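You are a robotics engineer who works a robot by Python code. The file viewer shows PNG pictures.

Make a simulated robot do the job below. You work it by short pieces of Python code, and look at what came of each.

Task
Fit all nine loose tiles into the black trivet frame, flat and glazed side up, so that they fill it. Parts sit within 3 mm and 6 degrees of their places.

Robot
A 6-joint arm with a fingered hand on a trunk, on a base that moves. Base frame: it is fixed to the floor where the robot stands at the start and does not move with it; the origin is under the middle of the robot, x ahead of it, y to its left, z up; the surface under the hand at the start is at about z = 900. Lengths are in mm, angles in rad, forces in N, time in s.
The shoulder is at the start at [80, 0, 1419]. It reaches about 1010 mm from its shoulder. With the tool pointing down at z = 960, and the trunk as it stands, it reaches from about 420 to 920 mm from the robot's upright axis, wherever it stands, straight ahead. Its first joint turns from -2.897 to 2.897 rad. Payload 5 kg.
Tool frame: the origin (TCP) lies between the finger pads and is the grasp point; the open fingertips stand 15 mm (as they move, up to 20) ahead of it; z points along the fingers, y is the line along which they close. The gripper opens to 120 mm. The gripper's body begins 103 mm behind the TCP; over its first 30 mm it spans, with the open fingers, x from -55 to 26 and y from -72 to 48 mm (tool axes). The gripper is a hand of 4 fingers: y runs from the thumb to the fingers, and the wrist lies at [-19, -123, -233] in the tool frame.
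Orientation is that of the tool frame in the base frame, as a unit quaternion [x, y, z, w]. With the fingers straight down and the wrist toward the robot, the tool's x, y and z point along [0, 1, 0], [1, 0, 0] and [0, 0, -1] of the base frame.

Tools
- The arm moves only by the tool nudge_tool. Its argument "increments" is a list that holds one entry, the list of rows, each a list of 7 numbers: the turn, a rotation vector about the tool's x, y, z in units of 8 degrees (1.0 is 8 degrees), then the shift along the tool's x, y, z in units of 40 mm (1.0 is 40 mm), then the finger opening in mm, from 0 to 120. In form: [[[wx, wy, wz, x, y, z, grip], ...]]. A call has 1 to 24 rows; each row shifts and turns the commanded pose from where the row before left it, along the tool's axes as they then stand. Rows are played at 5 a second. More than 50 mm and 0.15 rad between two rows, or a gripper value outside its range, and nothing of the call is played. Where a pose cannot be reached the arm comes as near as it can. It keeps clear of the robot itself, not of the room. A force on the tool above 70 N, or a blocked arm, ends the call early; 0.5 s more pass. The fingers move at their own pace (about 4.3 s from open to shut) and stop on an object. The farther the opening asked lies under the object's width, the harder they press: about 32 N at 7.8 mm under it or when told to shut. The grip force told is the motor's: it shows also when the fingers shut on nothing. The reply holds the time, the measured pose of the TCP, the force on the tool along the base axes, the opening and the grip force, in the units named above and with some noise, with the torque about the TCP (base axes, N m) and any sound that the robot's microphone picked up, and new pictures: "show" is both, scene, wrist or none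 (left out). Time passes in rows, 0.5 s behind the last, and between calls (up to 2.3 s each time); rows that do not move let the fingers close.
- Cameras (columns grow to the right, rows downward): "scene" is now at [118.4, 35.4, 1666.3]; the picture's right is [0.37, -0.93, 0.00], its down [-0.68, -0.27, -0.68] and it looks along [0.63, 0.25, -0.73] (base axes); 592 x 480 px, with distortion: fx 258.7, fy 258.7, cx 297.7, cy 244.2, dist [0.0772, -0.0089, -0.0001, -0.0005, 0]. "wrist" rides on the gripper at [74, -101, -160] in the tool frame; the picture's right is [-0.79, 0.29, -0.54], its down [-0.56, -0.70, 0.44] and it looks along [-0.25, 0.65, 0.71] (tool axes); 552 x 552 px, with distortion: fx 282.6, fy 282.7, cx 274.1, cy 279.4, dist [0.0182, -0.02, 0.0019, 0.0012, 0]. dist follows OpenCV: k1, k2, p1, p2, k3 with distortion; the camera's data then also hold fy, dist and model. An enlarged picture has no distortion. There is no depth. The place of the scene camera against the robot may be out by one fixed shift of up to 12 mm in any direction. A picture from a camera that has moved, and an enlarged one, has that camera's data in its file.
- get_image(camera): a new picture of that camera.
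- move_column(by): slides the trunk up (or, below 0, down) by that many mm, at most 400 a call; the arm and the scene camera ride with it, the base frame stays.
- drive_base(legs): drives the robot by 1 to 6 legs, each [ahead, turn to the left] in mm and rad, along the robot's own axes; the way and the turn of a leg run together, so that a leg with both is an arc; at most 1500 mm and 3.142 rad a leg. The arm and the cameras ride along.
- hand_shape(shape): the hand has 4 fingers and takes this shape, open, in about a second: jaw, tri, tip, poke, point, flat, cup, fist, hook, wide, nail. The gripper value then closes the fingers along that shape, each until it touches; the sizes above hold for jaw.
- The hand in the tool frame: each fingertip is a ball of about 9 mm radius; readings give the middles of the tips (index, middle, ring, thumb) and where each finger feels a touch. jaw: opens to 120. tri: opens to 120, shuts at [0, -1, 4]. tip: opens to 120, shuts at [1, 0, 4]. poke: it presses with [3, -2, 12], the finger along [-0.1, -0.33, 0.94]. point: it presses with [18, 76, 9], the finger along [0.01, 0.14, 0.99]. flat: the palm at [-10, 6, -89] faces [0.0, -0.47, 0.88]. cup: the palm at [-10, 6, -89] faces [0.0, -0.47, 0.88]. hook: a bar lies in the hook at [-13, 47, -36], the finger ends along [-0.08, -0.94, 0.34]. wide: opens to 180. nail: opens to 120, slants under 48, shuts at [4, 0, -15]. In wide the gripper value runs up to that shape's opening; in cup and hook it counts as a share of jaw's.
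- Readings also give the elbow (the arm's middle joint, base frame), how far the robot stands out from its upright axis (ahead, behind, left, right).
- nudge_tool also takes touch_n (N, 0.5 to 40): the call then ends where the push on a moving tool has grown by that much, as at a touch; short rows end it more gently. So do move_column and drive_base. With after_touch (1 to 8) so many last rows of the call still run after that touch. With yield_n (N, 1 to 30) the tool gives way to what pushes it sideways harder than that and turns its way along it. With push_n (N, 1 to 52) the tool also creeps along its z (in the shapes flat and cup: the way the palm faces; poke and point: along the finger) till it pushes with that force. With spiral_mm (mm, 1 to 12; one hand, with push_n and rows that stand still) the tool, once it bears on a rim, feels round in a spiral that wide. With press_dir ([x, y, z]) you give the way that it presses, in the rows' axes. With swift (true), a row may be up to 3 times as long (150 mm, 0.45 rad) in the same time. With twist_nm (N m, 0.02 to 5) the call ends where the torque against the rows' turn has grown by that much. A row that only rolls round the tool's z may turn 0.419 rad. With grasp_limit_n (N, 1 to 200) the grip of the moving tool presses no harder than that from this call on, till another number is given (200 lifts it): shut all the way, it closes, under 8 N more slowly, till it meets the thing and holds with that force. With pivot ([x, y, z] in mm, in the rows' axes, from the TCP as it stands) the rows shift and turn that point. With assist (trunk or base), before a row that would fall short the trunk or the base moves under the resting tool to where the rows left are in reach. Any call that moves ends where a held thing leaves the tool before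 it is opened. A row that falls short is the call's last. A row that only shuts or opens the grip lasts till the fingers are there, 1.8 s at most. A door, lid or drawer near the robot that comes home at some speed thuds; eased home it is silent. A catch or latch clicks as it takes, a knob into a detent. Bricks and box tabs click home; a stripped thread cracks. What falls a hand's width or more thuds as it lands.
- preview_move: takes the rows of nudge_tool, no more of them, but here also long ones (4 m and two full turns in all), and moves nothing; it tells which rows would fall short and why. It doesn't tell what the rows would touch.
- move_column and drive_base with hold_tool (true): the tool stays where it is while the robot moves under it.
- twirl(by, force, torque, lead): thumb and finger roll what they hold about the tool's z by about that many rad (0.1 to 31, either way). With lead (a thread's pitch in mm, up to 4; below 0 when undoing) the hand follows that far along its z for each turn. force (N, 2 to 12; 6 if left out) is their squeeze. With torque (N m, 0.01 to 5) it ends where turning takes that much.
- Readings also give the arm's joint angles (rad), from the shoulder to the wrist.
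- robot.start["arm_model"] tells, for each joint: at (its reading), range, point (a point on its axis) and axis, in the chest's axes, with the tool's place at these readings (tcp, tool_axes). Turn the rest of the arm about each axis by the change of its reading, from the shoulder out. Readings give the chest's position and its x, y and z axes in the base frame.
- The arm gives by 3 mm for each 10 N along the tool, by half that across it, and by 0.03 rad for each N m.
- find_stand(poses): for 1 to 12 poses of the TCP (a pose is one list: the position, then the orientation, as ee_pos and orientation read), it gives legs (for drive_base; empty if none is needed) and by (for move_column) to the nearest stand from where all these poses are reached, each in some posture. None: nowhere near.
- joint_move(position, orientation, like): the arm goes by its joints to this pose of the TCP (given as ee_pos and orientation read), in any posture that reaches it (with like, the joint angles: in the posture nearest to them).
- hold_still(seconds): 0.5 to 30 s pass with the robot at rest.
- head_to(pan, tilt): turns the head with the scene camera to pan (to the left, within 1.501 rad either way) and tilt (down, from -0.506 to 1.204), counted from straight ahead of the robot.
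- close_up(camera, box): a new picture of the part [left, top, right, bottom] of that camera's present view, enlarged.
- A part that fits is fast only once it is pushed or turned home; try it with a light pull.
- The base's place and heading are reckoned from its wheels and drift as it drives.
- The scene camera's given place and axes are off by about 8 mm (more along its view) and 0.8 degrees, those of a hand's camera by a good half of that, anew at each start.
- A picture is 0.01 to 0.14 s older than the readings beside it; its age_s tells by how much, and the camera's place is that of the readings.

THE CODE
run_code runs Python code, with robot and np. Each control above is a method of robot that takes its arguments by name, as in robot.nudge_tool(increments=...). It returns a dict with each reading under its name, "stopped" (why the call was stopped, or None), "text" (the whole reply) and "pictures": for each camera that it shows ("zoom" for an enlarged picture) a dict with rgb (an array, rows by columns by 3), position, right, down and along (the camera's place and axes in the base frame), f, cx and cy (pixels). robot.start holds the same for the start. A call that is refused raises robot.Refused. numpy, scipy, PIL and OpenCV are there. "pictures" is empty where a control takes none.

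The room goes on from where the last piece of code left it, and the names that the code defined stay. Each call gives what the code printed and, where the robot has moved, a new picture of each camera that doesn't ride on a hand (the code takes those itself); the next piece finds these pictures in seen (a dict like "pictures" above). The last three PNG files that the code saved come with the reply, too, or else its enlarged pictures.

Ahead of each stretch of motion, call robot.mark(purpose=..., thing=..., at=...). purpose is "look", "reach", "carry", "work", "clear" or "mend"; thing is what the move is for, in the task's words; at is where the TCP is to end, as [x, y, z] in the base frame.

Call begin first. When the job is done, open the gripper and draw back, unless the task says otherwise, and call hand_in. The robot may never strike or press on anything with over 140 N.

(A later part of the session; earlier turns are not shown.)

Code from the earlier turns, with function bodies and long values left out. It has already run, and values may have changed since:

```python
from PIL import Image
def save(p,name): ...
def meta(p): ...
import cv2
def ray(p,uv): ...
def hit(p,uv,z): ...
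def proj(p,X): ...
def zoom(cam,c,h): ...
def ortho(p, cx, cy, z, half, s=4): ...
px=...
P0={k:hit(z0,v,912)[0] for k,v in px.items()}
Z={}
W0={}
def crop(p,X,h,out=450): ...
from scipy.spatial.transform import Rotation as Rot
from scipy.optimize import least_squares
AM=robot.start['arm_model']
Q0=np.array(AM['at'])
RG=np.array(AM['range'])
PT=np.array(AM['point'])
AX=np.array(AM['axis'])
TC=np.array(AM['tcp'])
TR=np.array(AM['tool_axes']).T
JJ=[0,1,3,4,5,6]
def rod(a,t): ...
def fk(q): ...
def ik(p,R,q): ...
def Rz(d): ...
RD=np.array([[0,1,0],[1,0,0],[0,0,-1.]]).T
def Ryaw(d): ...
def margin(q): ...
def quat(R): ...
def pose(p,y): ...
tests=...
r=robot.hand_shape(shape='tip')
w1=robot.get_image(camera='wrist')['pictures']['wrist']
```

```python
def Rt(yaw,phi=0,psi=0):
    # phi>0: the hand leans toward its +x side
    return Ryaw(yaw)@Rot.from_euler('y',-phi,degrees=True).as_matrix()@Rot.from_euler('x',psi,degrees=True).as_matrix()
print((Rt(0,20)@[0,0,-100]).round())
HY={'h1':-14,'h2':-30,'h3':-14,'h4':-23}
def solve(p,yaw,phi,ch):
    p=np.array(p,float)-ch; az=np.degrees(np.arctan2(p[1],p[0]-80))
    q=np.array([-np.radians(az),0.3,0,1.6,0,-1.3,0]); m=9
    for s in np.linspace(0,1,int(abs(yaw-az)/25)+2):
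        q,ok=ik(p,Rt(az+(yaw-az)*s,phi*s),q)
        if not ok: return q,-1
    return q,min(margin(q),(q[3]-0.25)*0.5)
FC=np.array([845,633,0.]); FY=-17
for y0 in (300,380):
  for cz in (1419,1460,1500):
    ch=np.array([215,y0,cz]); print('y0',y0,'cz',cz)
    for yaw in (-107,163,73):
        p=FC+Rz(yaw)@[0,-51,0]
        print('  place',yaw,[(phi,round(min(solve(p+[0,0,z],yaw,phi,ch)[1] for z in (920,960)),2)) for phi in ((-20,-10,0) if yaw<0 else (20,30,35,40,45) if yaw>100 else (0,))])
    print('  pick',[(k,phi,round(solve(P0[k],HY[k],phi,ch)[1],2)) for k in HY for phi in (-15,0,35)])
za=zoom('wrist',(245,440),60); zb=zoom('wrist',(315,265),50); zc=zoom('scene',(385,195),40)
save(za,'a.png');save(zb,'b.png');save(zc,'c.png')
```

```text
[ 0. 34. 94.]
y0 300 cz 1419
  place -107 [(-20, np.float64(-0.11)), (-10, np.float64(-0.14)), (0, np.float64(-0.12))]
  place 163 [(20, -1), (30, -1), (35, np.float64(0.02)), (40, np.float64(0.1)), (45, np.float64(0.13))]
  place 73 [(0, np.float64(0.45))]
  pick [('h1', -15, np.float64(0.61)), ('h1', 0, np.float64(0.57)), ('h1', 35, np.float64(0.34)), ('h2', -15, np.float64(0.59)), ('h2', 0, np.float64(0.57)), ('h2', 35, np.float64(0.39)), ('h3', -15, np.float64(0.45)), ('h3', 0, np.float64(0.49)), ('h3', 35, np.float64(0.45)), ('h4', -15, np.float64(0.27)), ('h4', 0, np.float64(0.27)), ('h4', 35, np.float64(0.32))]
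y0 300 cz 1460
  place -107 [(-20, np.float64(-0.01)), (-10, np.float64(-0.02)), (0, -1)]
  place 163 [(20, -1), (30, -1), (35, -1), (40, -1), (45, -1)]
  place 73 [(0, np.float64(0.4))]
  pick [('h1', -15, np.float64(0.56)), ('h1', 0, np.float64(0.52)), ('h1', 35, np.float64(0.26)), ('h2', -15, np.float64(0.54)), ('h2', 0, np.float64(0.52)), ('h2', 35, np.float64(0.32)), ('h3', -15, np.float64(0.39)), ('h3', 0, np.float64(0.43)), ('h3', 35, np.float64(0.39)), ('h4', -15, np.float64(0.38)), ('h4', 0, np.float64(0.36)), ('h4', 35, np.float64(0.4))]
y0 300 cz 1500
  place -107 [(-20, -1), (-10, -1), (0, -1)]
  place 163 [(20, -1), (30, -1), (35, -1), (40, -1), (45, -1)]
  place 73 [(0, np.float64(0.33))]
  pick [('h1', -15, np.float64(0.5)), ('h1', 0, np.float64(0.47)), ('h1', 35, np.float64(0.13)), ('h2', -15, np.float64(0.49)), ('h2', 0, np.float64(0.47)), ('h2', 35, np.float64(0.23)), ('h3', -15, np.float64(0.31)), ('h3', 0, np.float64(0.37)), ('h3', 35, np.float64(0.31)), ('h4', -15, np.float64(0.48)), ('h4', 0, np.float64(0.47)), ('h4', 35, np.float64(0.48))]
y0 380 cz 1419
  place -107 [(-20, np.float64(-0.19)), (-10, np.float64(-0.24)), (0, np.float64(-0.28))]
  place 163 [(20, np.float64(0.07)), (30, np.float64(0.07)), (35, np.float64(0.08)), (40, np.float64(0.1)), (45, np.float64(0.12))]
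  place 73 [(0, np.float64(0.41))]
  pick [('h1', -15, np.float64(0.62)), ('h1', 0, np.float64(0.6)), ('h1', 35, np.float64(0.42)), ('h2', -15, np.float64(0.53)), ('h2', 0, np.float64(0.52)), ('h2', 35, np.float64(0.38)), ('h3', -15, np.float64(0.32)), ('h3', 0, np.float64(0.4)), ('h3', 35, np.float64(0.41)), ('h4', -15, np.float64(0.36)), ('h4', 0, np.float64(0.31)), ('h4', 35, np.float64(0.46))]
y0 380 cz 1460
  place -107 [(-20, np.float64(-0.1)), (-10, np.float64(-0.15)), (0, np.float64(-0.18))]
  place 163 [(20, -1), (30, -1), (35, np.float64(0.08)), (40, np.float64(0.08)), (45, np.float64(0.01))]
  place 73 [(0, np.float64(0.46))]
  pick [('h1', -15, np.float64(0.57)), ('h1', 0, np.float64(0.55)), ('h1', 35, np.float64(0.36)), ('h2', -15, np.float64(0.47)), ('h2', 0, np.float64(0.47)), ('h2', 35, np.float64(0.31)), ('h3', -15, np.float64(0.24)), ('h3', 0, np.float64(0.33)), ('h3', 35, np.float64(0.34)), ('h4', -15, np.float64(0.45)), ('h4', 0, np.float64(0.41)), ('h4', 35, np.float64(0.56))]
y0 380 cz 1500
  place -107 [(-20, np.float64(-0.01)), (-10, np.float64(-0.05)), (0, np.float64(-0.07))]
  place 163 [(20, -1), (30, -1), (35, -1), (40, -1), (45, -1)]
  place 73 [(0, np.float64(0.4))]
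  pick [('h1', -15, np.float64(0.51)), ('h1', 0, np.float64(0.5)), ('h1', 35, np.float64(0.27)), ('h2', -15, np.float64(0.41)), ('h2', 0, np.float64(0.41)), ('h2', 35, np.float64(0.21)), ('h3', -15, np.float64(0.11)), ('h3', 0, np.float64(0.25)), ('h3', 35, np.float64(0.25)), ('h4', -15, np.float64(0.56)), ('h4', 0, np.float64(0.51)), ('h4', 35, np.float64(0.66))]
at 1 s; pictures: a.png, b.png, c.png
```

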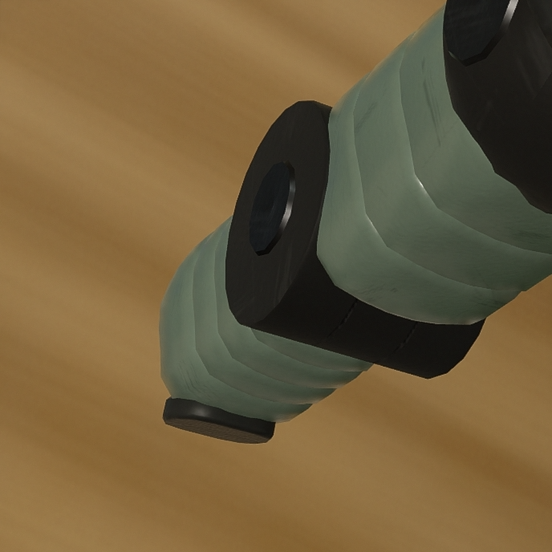

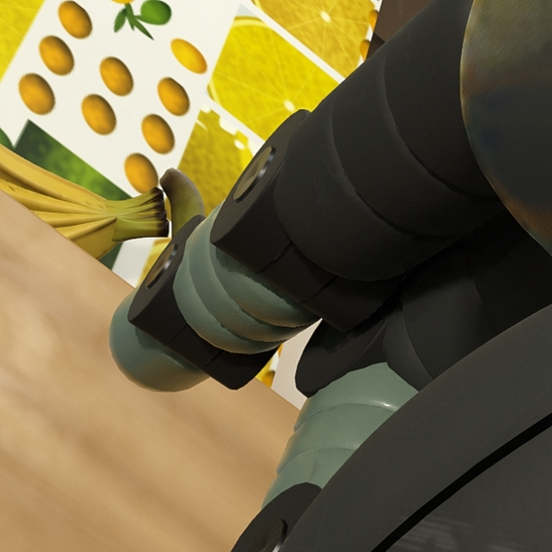

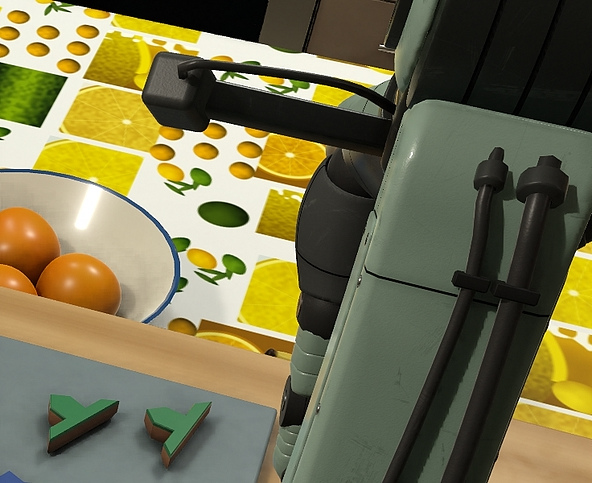

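```python
from scipy import ndimage as ndi
def inset(P,d):
    P=np.array(P,float); n=len(P); E=np.roll(P,-1,0)-P; E/=np.linalg.norm(E,axis=1)[:,None]; N=np.stack([-E[:,1],E[:,0]],1)
    Np=np.roll(N,1,0); return P+d*(N+Np)/(1+(N*Np).sum(1))[:,None]
def shape(kind,a,g):
    R=a/2; w=R*(1-0.5**.5); s=R*0.5**.5
    if kind=='s':
        t=np.arange(16)*np.pi/8; r=np.where(np.arange(16)%2,R*0.76537,R); P=np.stack([r*np.cos(t),r*np.sin(t)],1)
    elif kind=='c':
        q=np.array([[R,0],[s,w],[w,w],[w,s]]); P=np.vstack([q@Rz(90*i)[:2,:2].T for i in range(4)])
    elif kind=='h': P=[[R,0],[s,w],[w,w],[w,s],[0,R],[-w,s],[-w,w],[-s,w],[-R,0]]
    elif kind=='q': P=[[R,0],[s,w],[w,w],[w,s],[0,R],[0,0]]
    return inset(P,g)
def polys(kind,a,g):
    if kind=='F': return [(shape('q',a,g)-[a,a])@Rz(90*i)[:2,:2].T for i in range(4)]
    return [shape(kind,a,g)]
_SI={}
def samples(kind,a,g):
    if kind not in _SI:
        L=[]
        for pi,P in enumerate(polys(kind,72,0.7)):
            for i in range(len(P)):
                l=np.linalg.norm(P[(i+1)%len(P)]-P[i]); n=max(2,int((l-3)/1.5))
                L+=[(pi,i,t) for t in np.linspace(2/l,1-2/l,n)]
        _SI[kind]=np.array(L)
    L=_SI[kind]; PP=np.array(polys(kind,a,g)); pi=L[:,0].astype(int); i=L[:,1].astype(int)
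    A=PP[pi,i]; B=PP[pi,(i+1)%PP.shape[1]]; E=(B-A); X=A+E*L[:,2:3]; E/=np.linalg.norm(E,axis=1)[:,None]
    return np.c_[X,np.zeros(len(X))],np.c_[E,np.zeros(len(X))]
def lab(p):
    if '_lab' not in p: p['_lab']=cv2.GaussianBlur(cv2.cvtColor(np.asarray(p['rgb']).astype('float32')/255,cv2.COLOR_RGB2Lab),(0,0),0.8)
    return p['_lab']
def iscol(kind,c):
    L,a,b=c[...,0],c[...,1],c[...,2]
    if kind=='h': return a<-15
    if kind=='s': return (b<-12)|((L>75)&(b<4))
    if kind=='c': return (b>24)&(L>60)
    return L>80
def edges(p,kind,X,E,rng):
    # X,E in world; search along the outward normal within rng mm
    uv=proj(p,X); t=proj(p,X+E)-uv; t/=np.linalg.norm(t,axis=1)[:,None]
    out=np.cross(E,[0,0,1.]); o=proj(p,X+out)-uv; n=np.stack([t[:,1],-t[:,0]],1); n*=np.sign((n*o).sum(1))[:,None]
    sc=p['f']/np.mean((X-p['position'])@p['along']); m=max(2.5,rng*sc); ins=max(3,1.6*sc)
    s=np.arange(-m-ins,m+1.01,0.5); I=lab(p); acc=0
    for dt in (-0.5,0,0.5):
        G=(uv[:,None]+n[:,None]*s[None,:,None]+t[:,None]*dt*sc).astype('float32')
        acc=acc+cv2.remap(I,G[...,0],G[...,1],cv2.INTER_LINEAR,borderMode=cv2.BORDER_REPLICATE)/3
    g=np.zeros(acc.shape[:2]); g[:,2:-2]=np.linalg.norm(acc[:,4:]-acc[:,:-4],axis=2)
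    k=int(ins*2); ok=np.zeros_like(g,bool); ok[:,k:-3]=iscol(kind,acc)[:,:-k-3]
    gg=g*ok; j=gg.argmax(1).clip(1,len(s)-2); I_=np.arange(len(j)); a,b,c=g[I_,j-1],g[I_,j],g[I_,j+1]
    d=s[j]+0.5*np.clip(0.5*(a-c)/np.minimum(a-2*b+c,-1e-6),-.5,.5)
    H,W=I.shape[:2]; q=uv+n*d[:,None]
    val=(gg[I_,j]>5)&(b>=a)&(b>=c)&(q[:,0]>3)&(q[:,0]<W-4)&(q[:,1]>3)&(q[:,1]<H-4)
    return q,n,val,sc
A_,G_=72.,0.7
def place3(v,X): return X@(Rot.from_rotvec(np.radians([v[4],v[5],0])).as_matrix()@Rz(v[3])).T
def fit(ps,kind,v0,free=(0,1,3),rngs=(4,3,2,1.2,1.0),prior=None):
    # v: x,y,z,yaw,rx,ry,a,g
    if isinstance(ps,dict): ps=[ps]
    v=np.array(list(v0)+[0,0,A_,G_][len(v0)-4:],float); free=list(free); vs=v.copy()
    for rng in rngs:
        X,E=samples(kind,v[6],v[7]); ob=[edges(p,kind,place3(v,X)+v[:3],place3(v,E),rng) for p in ps]
        def res(x):
            w=v.copy(); w[free]=x; Xw=place3(w,samples(kind,w[6],w[7])[0])+w[:3]
            r=[(((proj(p,Xw)-q)*n).sum(1)/sc)[val] for p,(q,n,val,sc) in zip(ps,ob)]
            return np.concatenate(r+[1e-3*(x-vs[free])])
        s=least_squares(res,v[free],loss='cauchy',f_scale=max(0.25,rng/4)); v[free]=s.x
    return v,dict(n=int(sum(o[2].sum() for o in ob)),N=len(X)*len(ps),med=round(float(np.median(np.abs(s.fun))),2)),ob
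def coarse(p,kind,v0,dxy=15,yaws=None):
    h=(110 if kind=='F' else 42); s=2
    im=ortho(p,v0[0],v0[1],v0[2],h+dxy,s); M=iscol(kind,cv2.cvtColor(im.astype('float32')/255,cv2.COLOR_RGB2Lab)).astype('float32'); best=(-1e9,)
    for y in (yaws if yaws is not None else v0[3]+np.arange(-12,13,2)):
        T=np.zeros((2*h*s,2*h*s),'float32')
        for g,c in ((-2.5,-1),(G_,1)):
            for P in polys(kind,A_,g):
                Q=P@Rz(y)[:2,:2].T; cv2.fillPoly(T,[np.round((np.stack([h-Q[:,1],h-Q[:,0]],1)*s-0.5)*16).astype('int32')],c,shift=4)
        r=cv2.matchTemplate(M,T,cv2.TM_CCORR); _,mx,_,l=cv2.minMaxLoc(r)
        if mx>best[0]: best=(mx,[v0[0]+dxy-l[1]/s,v0[1]+dxy-l[0]/s,v0[2],y])
    return np.array(best[1])
def draw(p,items,k=2):
    im=cv2.resize(np.asarray(p['rgb']).astype('uint8'),None,fx=k,fy=k,interpolation=cv2.INTER_CUBIC)
    for it in items:
        kind,v=it[:2]; col=it[2] if len(it)>2 else (255,0,0); v=np.array(list(v)+[0,0,A_,G_][len(v)-4:],float)
        for P in polys(kind,v[6],v[7]):
            uv=(proj(p,place3(v,np.c_[P,np.zeros(len(P))])+v[:3])+0.5)*k-0.5
            cv2.polylines(im,[np.round(uv*16).astype('int32')],True,col,1,cv2.LINE_AA,shift=4)
    return im
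np.set_printoptions(precision=2,suppress=True,linewidth=160)
T0={};TW={}
for k in px:
    kind=k[0]; y=HY.get(k,-17 if k=='F' else 0)
    v=coarse(Z[k],kind,[*P0[k][:2],918,y],25,np.arange(-22,23,2) if kind=='s' else np.arange(-44,46,2) if kind=='c' else None)
    v,inf,ob=fit(Z[k],kind,v,free=(0,1,3,6,7) if kind!='s' else (0,1,3,7)); T0[k]=v; print(k,v,inf)
    if k in W0:
        v=coarse(W0[k],kind,v,25); v,inf,ob=fit(W0[k],kind,v,free=(0,1,3,6,7) if kind!='s' else (0,1,3,7)); TW[k]=v; print('    w',v,inf)
Image.fromarray(draw(Z['F'],[('F',T0['F'])])).save('a.png')
Image.fromarray(draw(W0['h2'],[('h',TW['h2']),('h',TW['h3'])])).save('b.png')
Image.fromarray(draw(Z['c'],[(k[0],T0[k]) for k in T0])).save('c.png')
```

```text
h1 [962.23 407.18 918.   -13.99   0.     0.    72.56   0.95] {'n': 98, 'N': 101, 'med': 0.03}
    w [960.3  404.13 918.   -13.39   0.     0.    72.88   1.19] {'n': 100, 'N': 101, 'med': 0.02}
s1 [955.53 301.14 918.    -6.27   0.     0.    72.     0.49] {'n': 112, 'N': 112, 'med': 0.2}
    w [956.37 298.22 918.    -5.72   0.     0.    72.     1.1 ] {'n': 112, 'N': 112, 'med': 0.05}
h2 [951.24 135.67 918.   -31.15   0.     0.    72.25   1.01] {'n': 98, 'N': 101, 'med': 0.05}
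    w [954.08 131.21 918.   -30.57   0.     0.    73.28   1.09] {'n': 100, 'N': 101, 'med': 0.03}
h3 [970.56  64.55 918.   -13.1    0.     0.    74.39   1.05] {'n': 99, 'N': 101, 'med': 0.1}
    w [976.01  59.46 918.   -12.73   0.     0.    71.48   0.94] {'n': 100, 'N': 101, 'med': 0.02}
c [816.24 325.14 918.   -23.91   0.     0.    71.97   0.97] {'n': 120, 'N': 120, 'med': 0.05}
    w [812.95 320.86 918.   -23.36   0.     0.    71.8    0.43] {'n': 66, 'N': 120, 'med': 0.04}
s2 [850.74 162.08 918.    15.13   0.     0.    72.     1.13] {'n': 98, 'N': 112, 'med': 0.09}
    w [851.1  157.38 918.    15.75   0.     0.    72.     0.89] {'n': 107, 'N': 112, 'med': 0.08}
s3 [700.72 379.79 918.    -7.23   0.     0.    72.     1.18] {'n': 112, 'N': 112, 'med': 0.09}
h4 [674.06 234.81 918.   -23.12   0.     0.    70.87   0.92] {'n': 100, 'N': 101, 'med': 0.02}
s4 [681.5  125.08 918.   -17.04   0.     0.    72.     1.02] {'n': 101, 'N': 112, 'med': 0.16}
    w [679.25 119.31 918.   -16.69   0.     0.    72.     0.51] {'n': 112, 'N': 112, 'med': 0.03}
F [856.49 642.39 918.   -16.99   0.     0.    71.18   0.69] {'n': 244, 'N': 272, 'med': 0.17}
at 1 s; pictures: a.png, b.png, c.png
```

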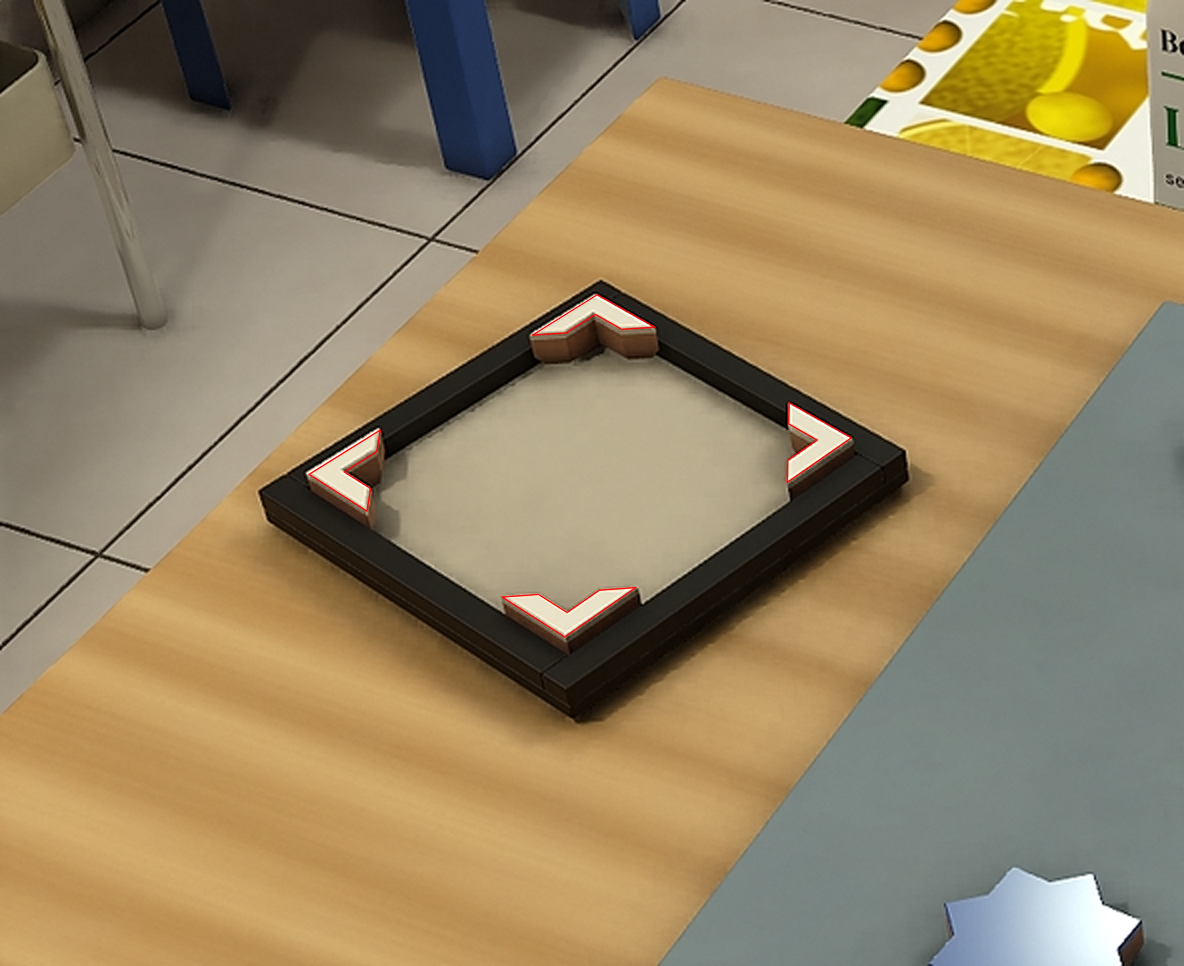

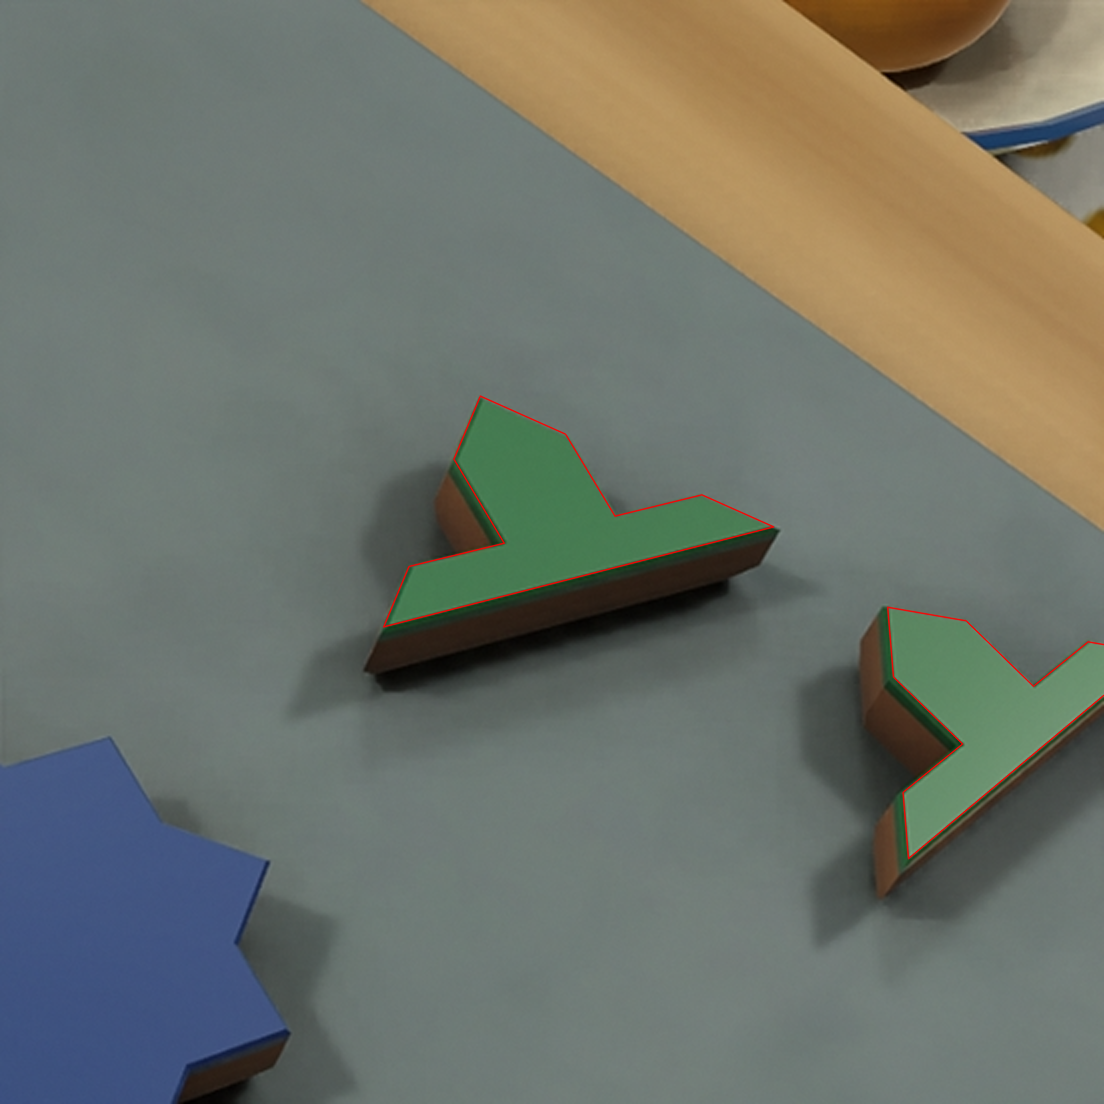

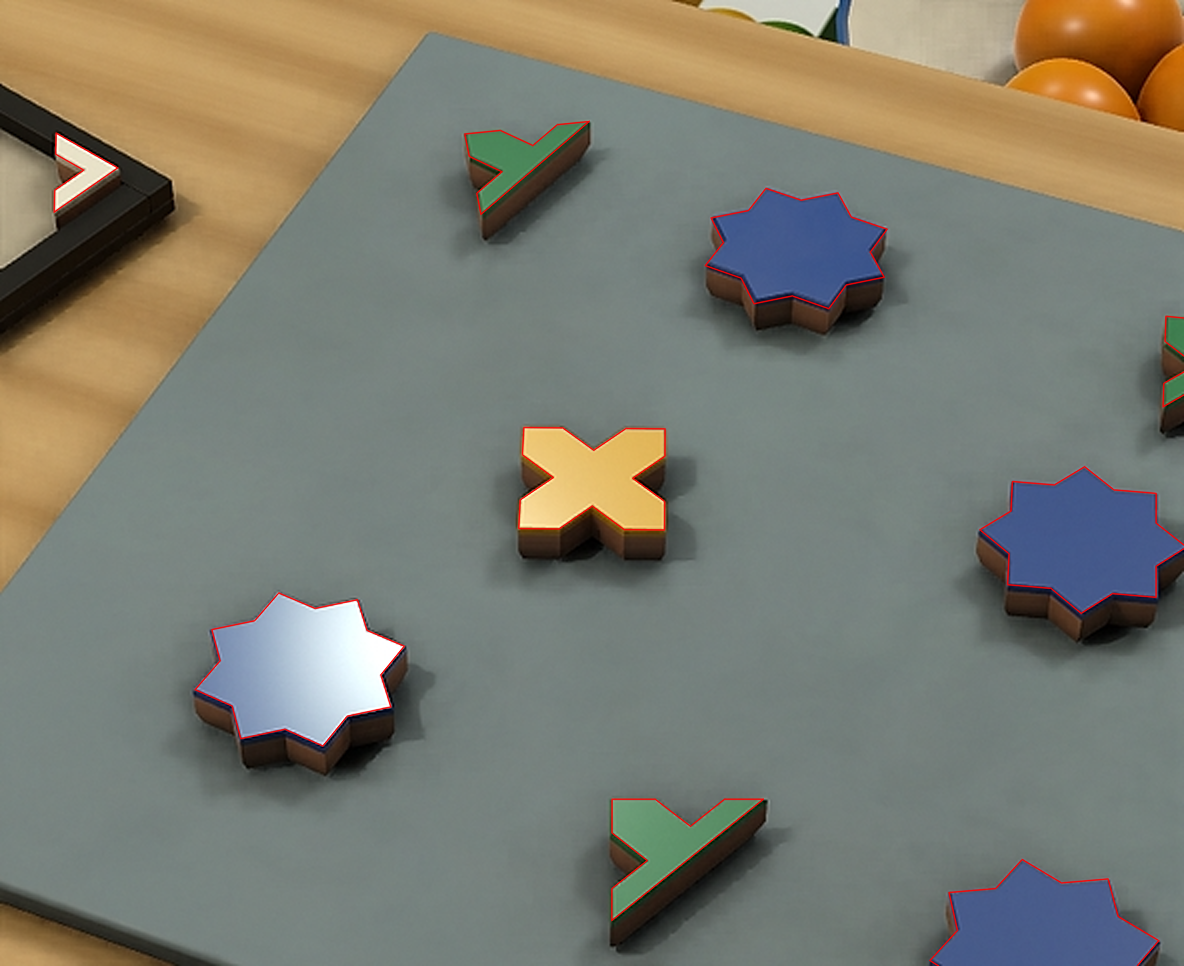

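```python
G_=1.0
FC=np.array([854,638,0.])
for (x0,y0) in ((200,290),(205,340)):
  for cz in (1419,1450):
    ch=np.array([x0,y0,cz]); print(ch)
    print('  place',[(ty,yaw,[float(round(solve(FC+Rz(ty)@[0,-60,0]+[0,0,z],yaw,0,ch)[1],2)) for z in (920,1000)]) for ty,yaw in ((-17,-17),(73,73),(-107,-37),(163,90))])
    print('  pick',[(k,yaw,[float(round(solve(T0[k][:3]+[0,0,z],yaw,0,ch)[1],2)) for z in (0,80)]) for k,yaw in (('h1',56),('h3',-86),('h2',-104),('h1',-87),('h4',-96),('h4',-23),('h4',47),('h2',39),('h2',-31),('h3',-13),('s3',-30),('s4',-39))])
```

```text
[ 200  290 1419]
  place [(-17, -17, [0.48, 0.3]), (73, 73, [0.35, 0.44]), (-107, -37, [0.28, 0.13]), (163, 90, [0.25, 0.36])]
  pick [('h1', 56, [0.4, 0.46]), ('h3', -86, [0.26, 0.36]), ('h2', -104, [0.19, 0.14]), ('h1', -87, [0.06, 0.14]), ('h4', -96, [-0.13, -0.29]), ('h4', -23, [0.28, 0.12]), ('h4', 47, [0.18, -0.01]), ('h2', 39, [0.38, 0.42]), ('h2', -31, [0.57, 0.53]), ('h3', -13, [0.47, 0.54]), ('s3', -30, [0.33, 0.11]), ('s4', -39, [0.36, 0.21])]
[ 200  290 1450]
  place [(-17, -17, [0.55, 0.37]), (73, 73, [0.3, 0.41]), (-107, -37, [0.35, 0.18]), (163, 90, [0.18, 0.32])]
  pick [('h1', 56, [0.36, 0.46]), ('h3', -86, [0.19, 0.33]), ('h2', -104, [0.1, 0.21]), ('h1', -87, [-1.0, 0.2]), ('h4', -96, [-0.06, -0.23]), ('h4', -23, [0.35, 0.17]), ('h4', 47, [0.26, 0.06]), ('h2', 39, [0.33, 0.44]), ('h2', -31, [0.53, 0.61]), ('h3', -13, [0.43, 0.52]), ('s3', -30, [0.42, 0.2]), ('s4', -39, [0.43, 0.27])]
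[ 205  340 1419]
  place [(-17, -17, [0.48, 0.29]), (73, 73, [0.41, 0.43]), (-107, -37, [0.26, 0.1]), (163, 90, [0.35, 0.38])]
  pick [('h1', 56, [0.41, 0.41]), ('h3', -86, [0.23, 0.35]), ('h2', -104, [0.2, 0.19]), ('h1', -87, [0.22, 0.11]), ('h4', -96, [-0.06, -0.23]), ('h4', -23, [0.28, 0.13]), ('h4', 47, [0.12, -0.06]), ('h2', 39, [0.32, 0.42]), ('h2', -31, [0.55, 0.56]), ('h3', -13, [0.43, 0.51]), ('s3', -30, [0.36, 0.15]), ('s4', -39, [0.4, 0.25])]
[ 205  340 1450]
  place [(-17, -17, [0.55, 0.36]), (73, 73, [0.37, 0.46]), (-107, -37, [0.32, 0.16]), (163, 90, [0.3, 0.4])]
  pick [('h1', 56, [0.37, 0.47]), ('h3', -86, [0.16, 0.31]), ('h2', -104, [0.11, 0.25]), ('h1', -87, [0.14, 0.18]), ('h4', -96, [0.01, -0.17]), ('h4', -23, [0.35, 0.18]), ('h4', 47, [0.2, 0.01]), ('h2', 39, [0.27, 0.39]), ('h2', -31, [0.52, 0.6]), ('h3', -13, [0.39, 0.48]), ('s3', -30, [0.43, 0.24]), ('s4', -39, [0.47, 0.31])]
at 1 s; pictures: none, as the robot has not moved
```

```python
robot.mark(purpose='reach',thing='tiles and trivet frame',at=[920,337,1205])
r=robot.drive_base(legs=[[0,1.35],[235,0],[175,-1.355],[28,0]]); print(r['text'])
S=r
w1=robot.get_image(camera='wrist')['pictures']['wrist']; save(w1,'a.png')
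```

```text
t: 11.7
ee_pos: [910.1, 338.3, 1206.1]
orientation: [0.709, 0.705, 0.0, -0.001]
wrist_force: [-0.6, -0.1, 0.6]
torque: [0.0, 0.0, -0.01]
grip_width: 116.1
gripper_force: 0.0
shape: tip
fingertips: [[0.0, 64.1, 5.1], [-13.2, -3.6, -55.2], [-32.2, -9.7, -66.3], [0.3, -70.6, 1.2]]
joint angles: [0.024, 0.785, 0.0, 1.857, 0.017, -1.997, -0.012]
elbow: [591.5, 325.7, 1156.3]
trunk travel left (down, up): [-698.0, 142.0]
robot x, y, heading: [193.6, 335.9, -0.01]
stands out: [790.0, 296.0, 338.0, 338.0]
chest position: [193.8, 337.4, 1419.0]
chest axes: [[1.0, -0.0058, 0.0009], [0.0058, 1.0, -0.0004], [-0.0009, 0.0004, 1.0]]
head pan, tilt: [0.382, 0.82]
at 12 s; pictures: scene, a.png
```

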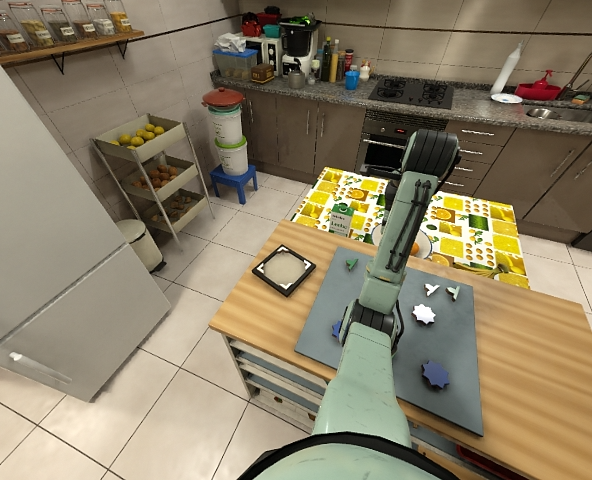

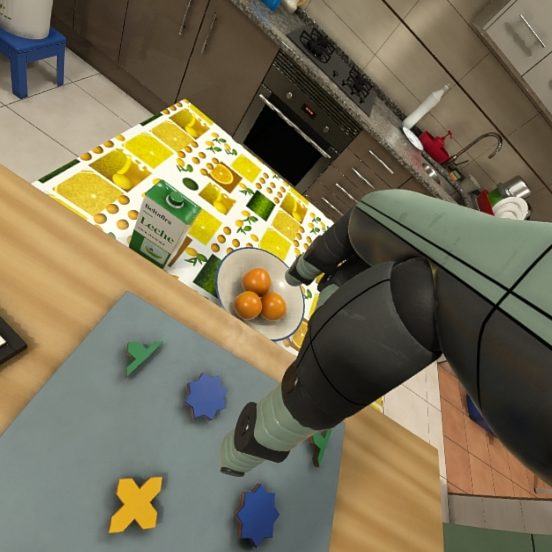

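```python
_ic=iscol
def iscol(kind,c):
    L,a,b=c[...,0],c[...,1],c[...,2]
    if kind=='h': return (a<-15)|((L>72)&(a<-4)&(b<14))
    if kind=='s': return (b<-12)|((L>75)&(b<4))
    if kind=='c': return (b>24)&(L>55)
    return L>80
def shot(cam): return robot.get_image(camera=cam)['pictures'][cam]
def zat(cam,full,X,hmm):
    X=np.array(X[:3],float); ring=X+hmm*np.array([[np.cos(t),np.sin(t),0] for t in np.arange(12)*np.pi/6])
    uv=proj(full,np.vstack([ring,ring-[0,0,10]])); lo,hi=uv.min(0),uv.max(0); c=(lo+hi)/2
    if cam=='wrist':
        h=min(276,max(46,(hi-lo).max()/2)); c=np.clip(c,h,552-h)
    else:
        h=max(40,(hi-lo)[1]/2,(hi-lo)[0]/2/1.233); c=np.clip(c,[h*1.233,h],[592-h*1.233,480-h])
    p=zoom(cam,c,h); p['cam']=cam; p['S']={k:v for k,v in S.items() if k!='pictures'}; return p
sc1=shot('scene'); Z1={};W1={};T1={};TW1={}
for k in ['F','h1','s2','h2','h3','s4']:
    Z1[k]=zat('scene',sc1,T0[k],110 if k=='F' else 60); v=coarse(Z1[k],k[0],T0[k],30); v,inf,ob=fit(Z1[k],k[0],v,free=(0,1,3,6,7) if k=='F' else (0,1,3,7)); T1[k]=v; print(k,v,inf,(v-T0[k])[:4])
for k in ['h1','s1','c','s2']:
    W1[k]=zat('wrist',w1,T0[k],60); v=coarse(W1[k],k[0],T0[k],30); v,inf,ob=fit(W1[k],k[0],v,free=(0,1,3,7) if k[0]=='s' else (0,1,3,6,7)); TW1[k]=v; print('w',k,v,inf,(v-T0[k])[:4])
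Image.fromarray(draw(Z1['F'],[('F',T1['F'])])).save('a.png')
Image.fromarray(draw(W1['c'],[('c',TW1['c'])])).save('b.png')
Image.fromarray(draw(W1['h1'],[('h',TW1['h1'])])).save('c.png')
```

```text
F [841.92 633.12 918.   -17.27   0.     0.    71.44   0.65] {'n': 255, 'N': 272, 'med': 0.2} [-14.57  -9.27   0.    -0.29]
h1 [945.23 396.67 918.   -14.19   0.     0.    72.     0.61] {'n': 101, 'N': 101, 'med': 0.13} [-17.   -10.51   0.    -0.2 ]
s2 [832.67 153.14 918.    14.85   0.     0.    72.     1.37] {'n': 110, 'N': 112, 'med': 0.05} [-18.07  -8.94   0.    -0.28]
h2 [930.96 127.27 918.   -31.38   0.     0.    72.     1.01] {'n': 12, 'N': 101, 'med': 0.03} [-20.27  -8.4    0.    -0.23]
h3 [953.4   55.37 918.   -13.38   0.     0.    72.     1.2 ] {'n': 87, 'N': 101, 'med': 0.04} [-17.16  -9.18   0.    -0.28]
s4 [663.01 117.11 918.   -17.44   0.     0.    72.     1.32] {'n': 112, 'N': 112, 'med': 0.06} [-18.49  -7.97   0.    -0.41]
w h1 [943.09 389.88 918.   -13.91   0.     0.    72.35   0.5 ] {'n': 101, 'N': 101, 'med': 0.02} [-19.14 -17.3    0.     0.08]
w s1 [937.71 283.16 918.    -6.3    0.     0.    72.     0.23] {'n': 112, 'N': 112, 'med': 0.09} [-17.82 -17.98   0.    -0.03]
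w c [794.71 307.82 918.   -23.91   0.     0.    72.09   0.4 ] {'n': 120, 'N': 120, 'med': 0.02} [-21.53 -17.31   0.     0.01]
w s2 [830.59 142.78 918.    15.14   0.     0.    72.    -0.01] {'n': 110, 'N': 112, 'med': 0.2} [-20.15 -19.3    0.     0.  ]
at 12 s; pictures: a.png, b.png, c.png
```

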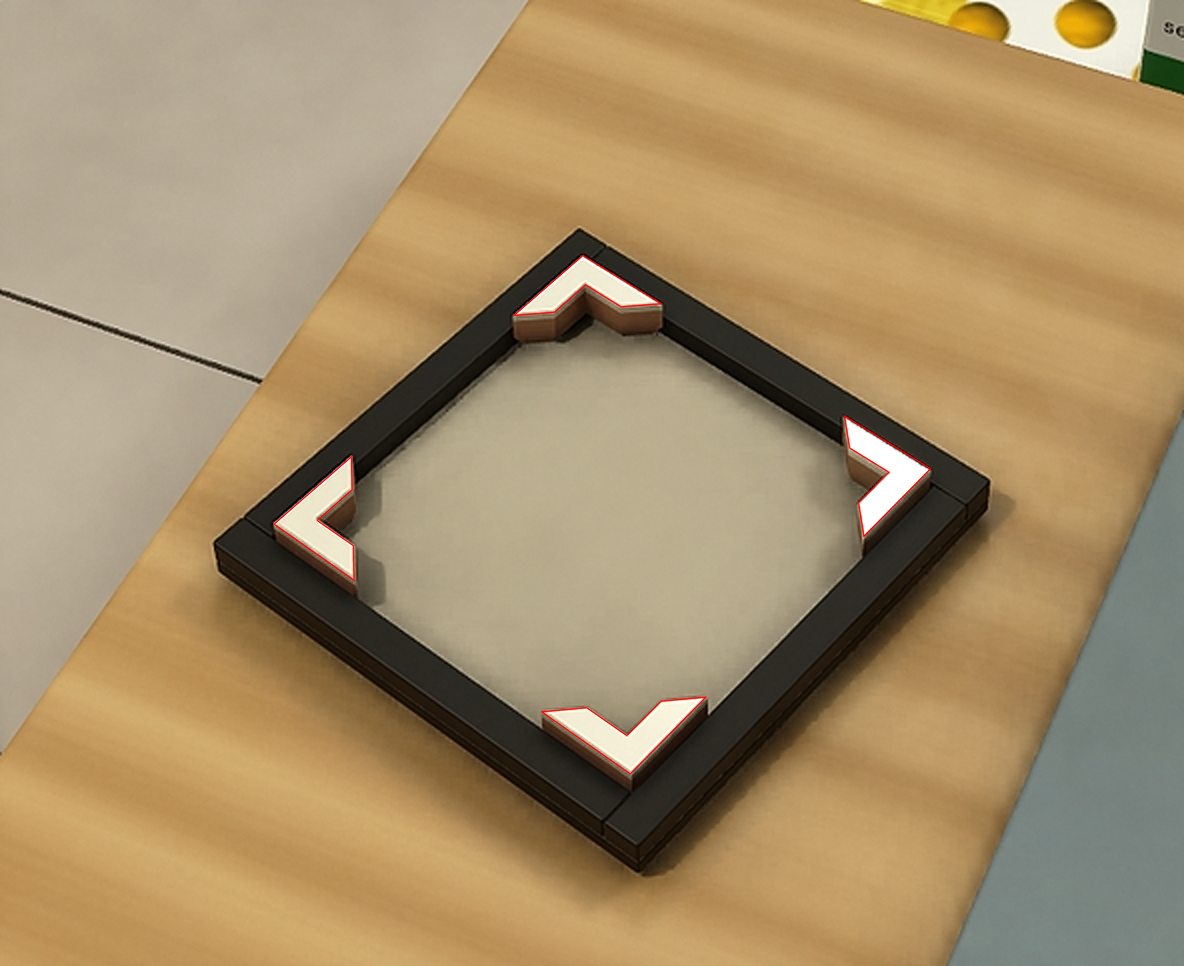

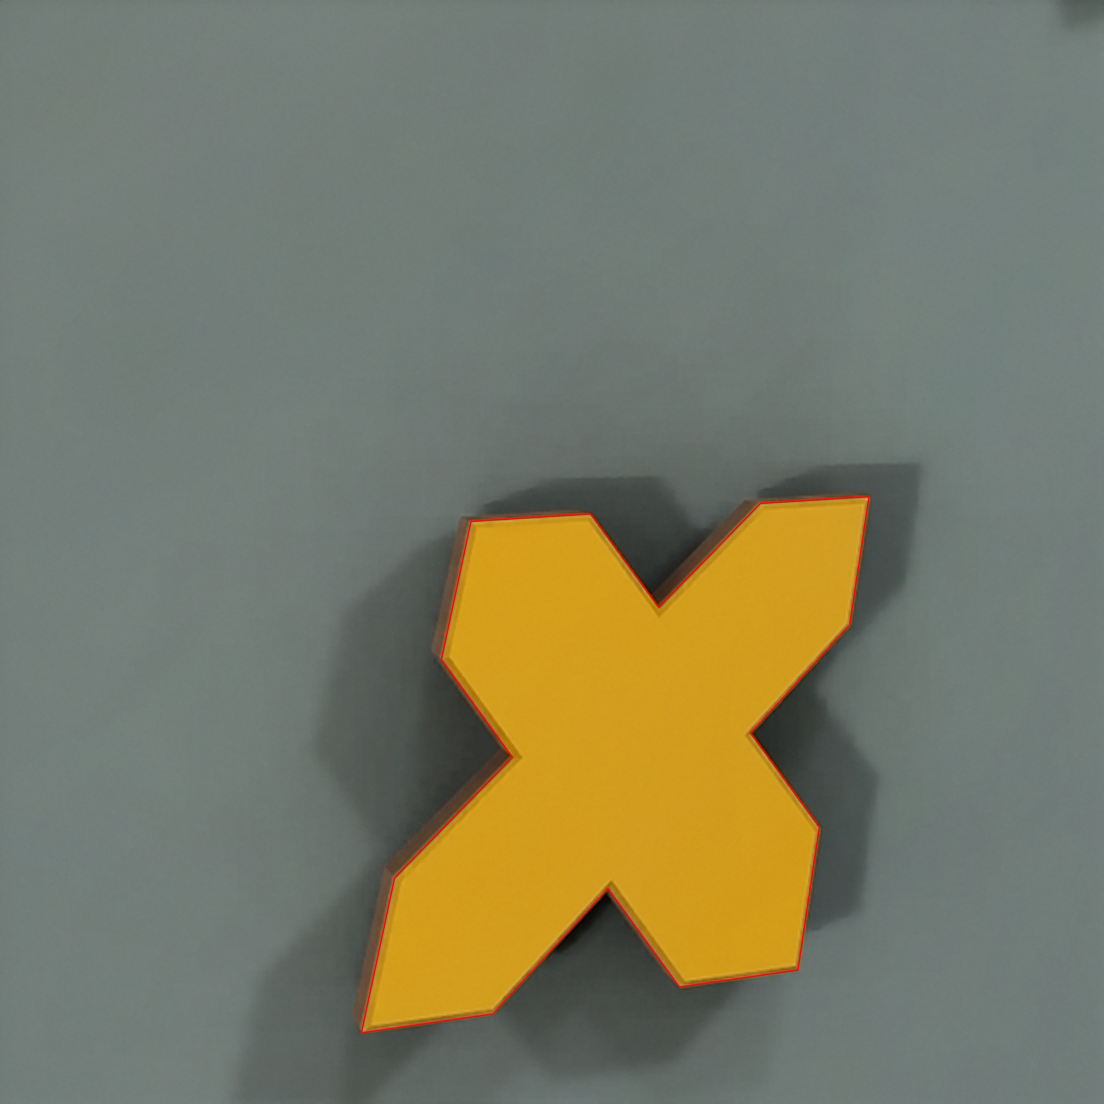

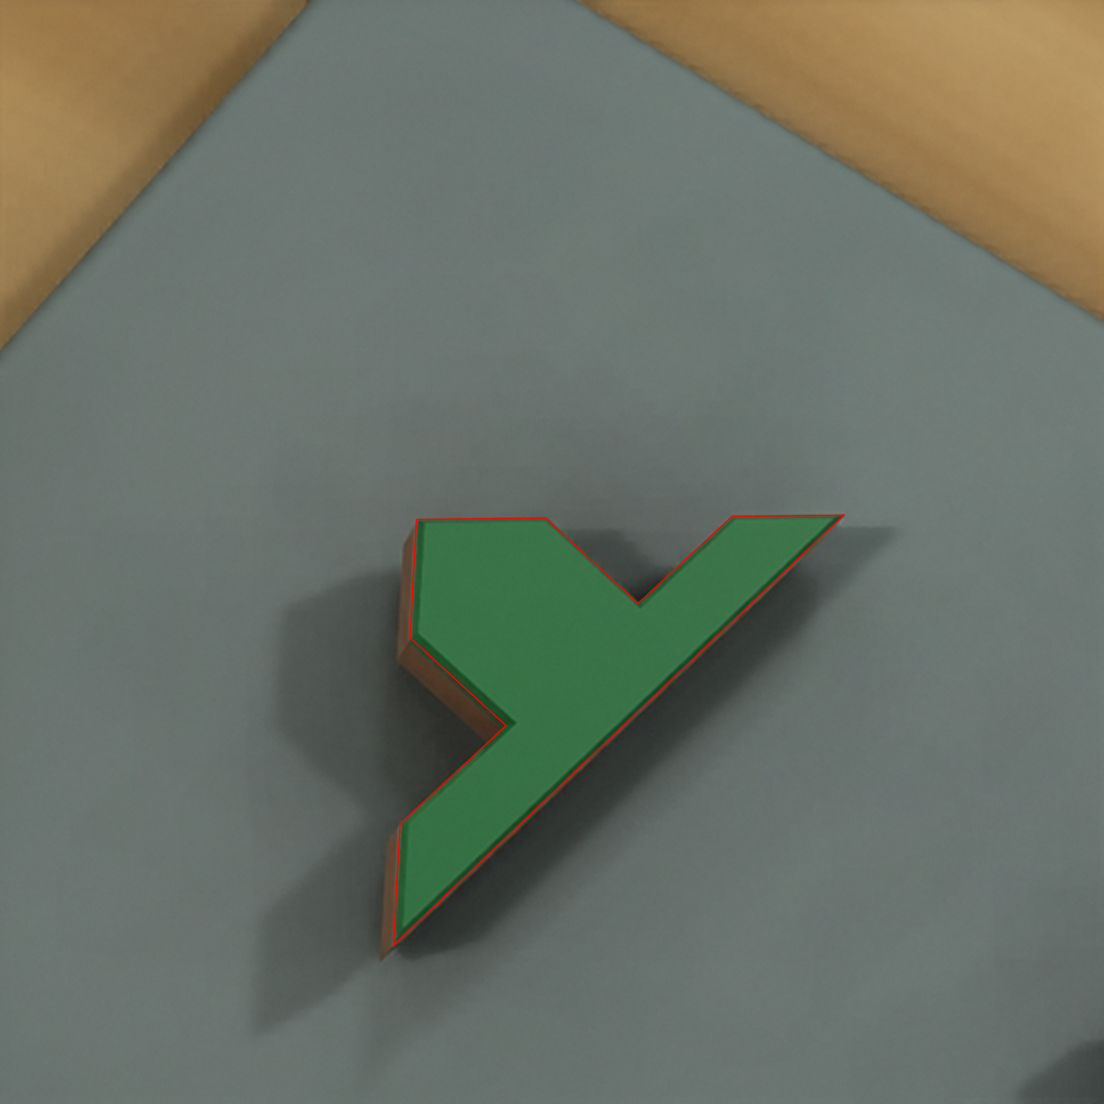

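```python
LOG=[]
def cur(): return np.array(S['ee_pos'],float),Rot.from_quat(S['orientation']).as_matrix()
def ypr(R):
    M=R@RD.T; y=np.degrees(np.arctan2(M[1,0]-M[0,1],M[0,0]+M[1,1])); t=np.degrees(Rot.from_matrix(Ryaw(y).T@R).as_rotvec()); return np.array([y,t[0],t[1]])
def rep():
    print('t',S['t'],'stop',S['stopped'],'p',S['ee_pos'],'ypr',ypr(cur()[1]),'F',S['wrist_force'],'w',S['grip_width'],S['gripper_force'],'tips',S['fingertips'][0],S['fingertips'][3],'q',S['joint angles'],'ch',S['chest position'])
    ex={k:v for k,v in S.items() if k not in robot.start and k!='pictures'}
    if ex: print('   ',ex)
GRIP=120.
def rows_for(poses,grips):
    p,R=cur(); rows=[]
    for (pn,Rn),g in zip(poses,grips):
        rows.append([float(x) for x in (*(Rot.from_matrix(R.T@Rn).as_rotvec()/np.radians(8)),*(R.T@(pn-p)/40),g)]); p,R=pn,Rn
    return rows
def play(rows,**kw):
    global S,GRIP
    S=robot.nudge_tool(increments=[rows],**kw); GRIP=rows[-1][6]; LOG.append(S); rep(); return S
def plan(p1,R1,grip=None,via=(),n=None,step=42,rwin=(0,1),gwin=(0,0.8),yaw0=None,yaw1=None):
    p0,R0=cur(); p1=np.array(p1,float); C=np.array([p0,*via,p1],float)
    from scipy.interpolate import BSpline
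    k=min(2,len(C)-1); kn=np.r_[np.zeros(k),np.linspace(0,1,len(C)-k+1),np.ones(k)]
    P=BSpline(kn,C,k)(np.linspace(0,1,400)); d=np.r_[0,np.cumsum(np.linalg.norm(np.diff(P,axis=0),axis=1))]+np.linspace(0,1e-6,400)
    a0,a1=ypr(R0),ypr(R1); g1=GRIP if grip is None else grip
    for m in ([n] if n else range(2,49)):
        t=(np.arange(m)+0.5)/m; e=min(0.5,2.5/m); vel=np.minimum(1,np.minimum(t,1-t)/e); s=np.cumsum(vel)/vel.sum(); poses=[]
        for si in s:
            a=a0+(a1-a0)*np.clip((si-rwin[0])/(rwin[1]-rwin[0]),0,1)
            poses.append((np.array([np.interp(si*d[-1],d,P[:,i]) for i in range(3)]),Ryaw(a[0])@Rot.from_rotvec(np.radians([a[1],a[2],0])).as_matrix()))
        rows=rows_for(poses,GRIP+(g1-GRIP)*np.clip((s-gwin[0])/(gwin[1]-gwin[0]),0,1)); A=np.array(rows)
        if np.linalg.norm(A[:,3:6],axis=1).max()*40<=step and np.linalg.norm(A[:,:3],axis=1).max()*np.radians(8)<=0.145: break
    return rows
def go(p1,R1,grip=None,kw={},**k):
    rows=plan(p1,R1,grip,**k)
    for i in range(0,len(rows),24):
        play(rows[i:i+24],**kw)
        if S['stopped']: break
def still(g,n=1,**kw): return play([[0,0,0,0,0,0,float(g)]]*n,**kw)
T={k:T0[k].copy() for k in T0}
for k in T: T[k][:2]+=[-20,-16]; T[k][6:]=[72,0.7]
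v=T['h1']; gp=v[:3]+Rz(v[3])@[0,20.5,0]
robot.mark(purpose='reach',thing='half-cross tile',at=gp.tolist())
go(gp+[0,0,75],Ryaw(v[3]),38)
w2=shot('wrist'); save(w2,'a.png'); W2={};TW2={}
for k in ['h1']:
    W2[k]=zat('wrist',w2,T[k],50); v=coarse(W2[k],k[0],T[k],15); v,inf,ob=fit(W2[k],k[0],v,free=(0,1,3,6,7)); TW2[k]=v; print('w',k,v,inf)
Image.fromarray(draw(W2['h1'],[('h',TW2['h1'])])).save('b.png')
```

```text
t 13.7 stop None p [947.4, 411.2, 990.5] ypr [-13.65  -0.09  -0.07] F [0.9, 0.1, -1.1] w 41.2 0.0 tips [0.1, 27.6, 3.7] [0.2, -30.0, 2.7] q [-0.162, 0.534, 0.0, 1.56, -0.236, -1.487, 0.342] ch [194.2, 334.7, 1418.1]
    {"joints allow a turn about the tool's z of": [1.571, -2.094]}
w h1 [945.86 384.96 918.   -13.79   0.     0.    74.15   0.13] {'n': 86, 'N': 101, 'med': 0.07}
at 14 s; pictures: scene, a.png, b.png
```

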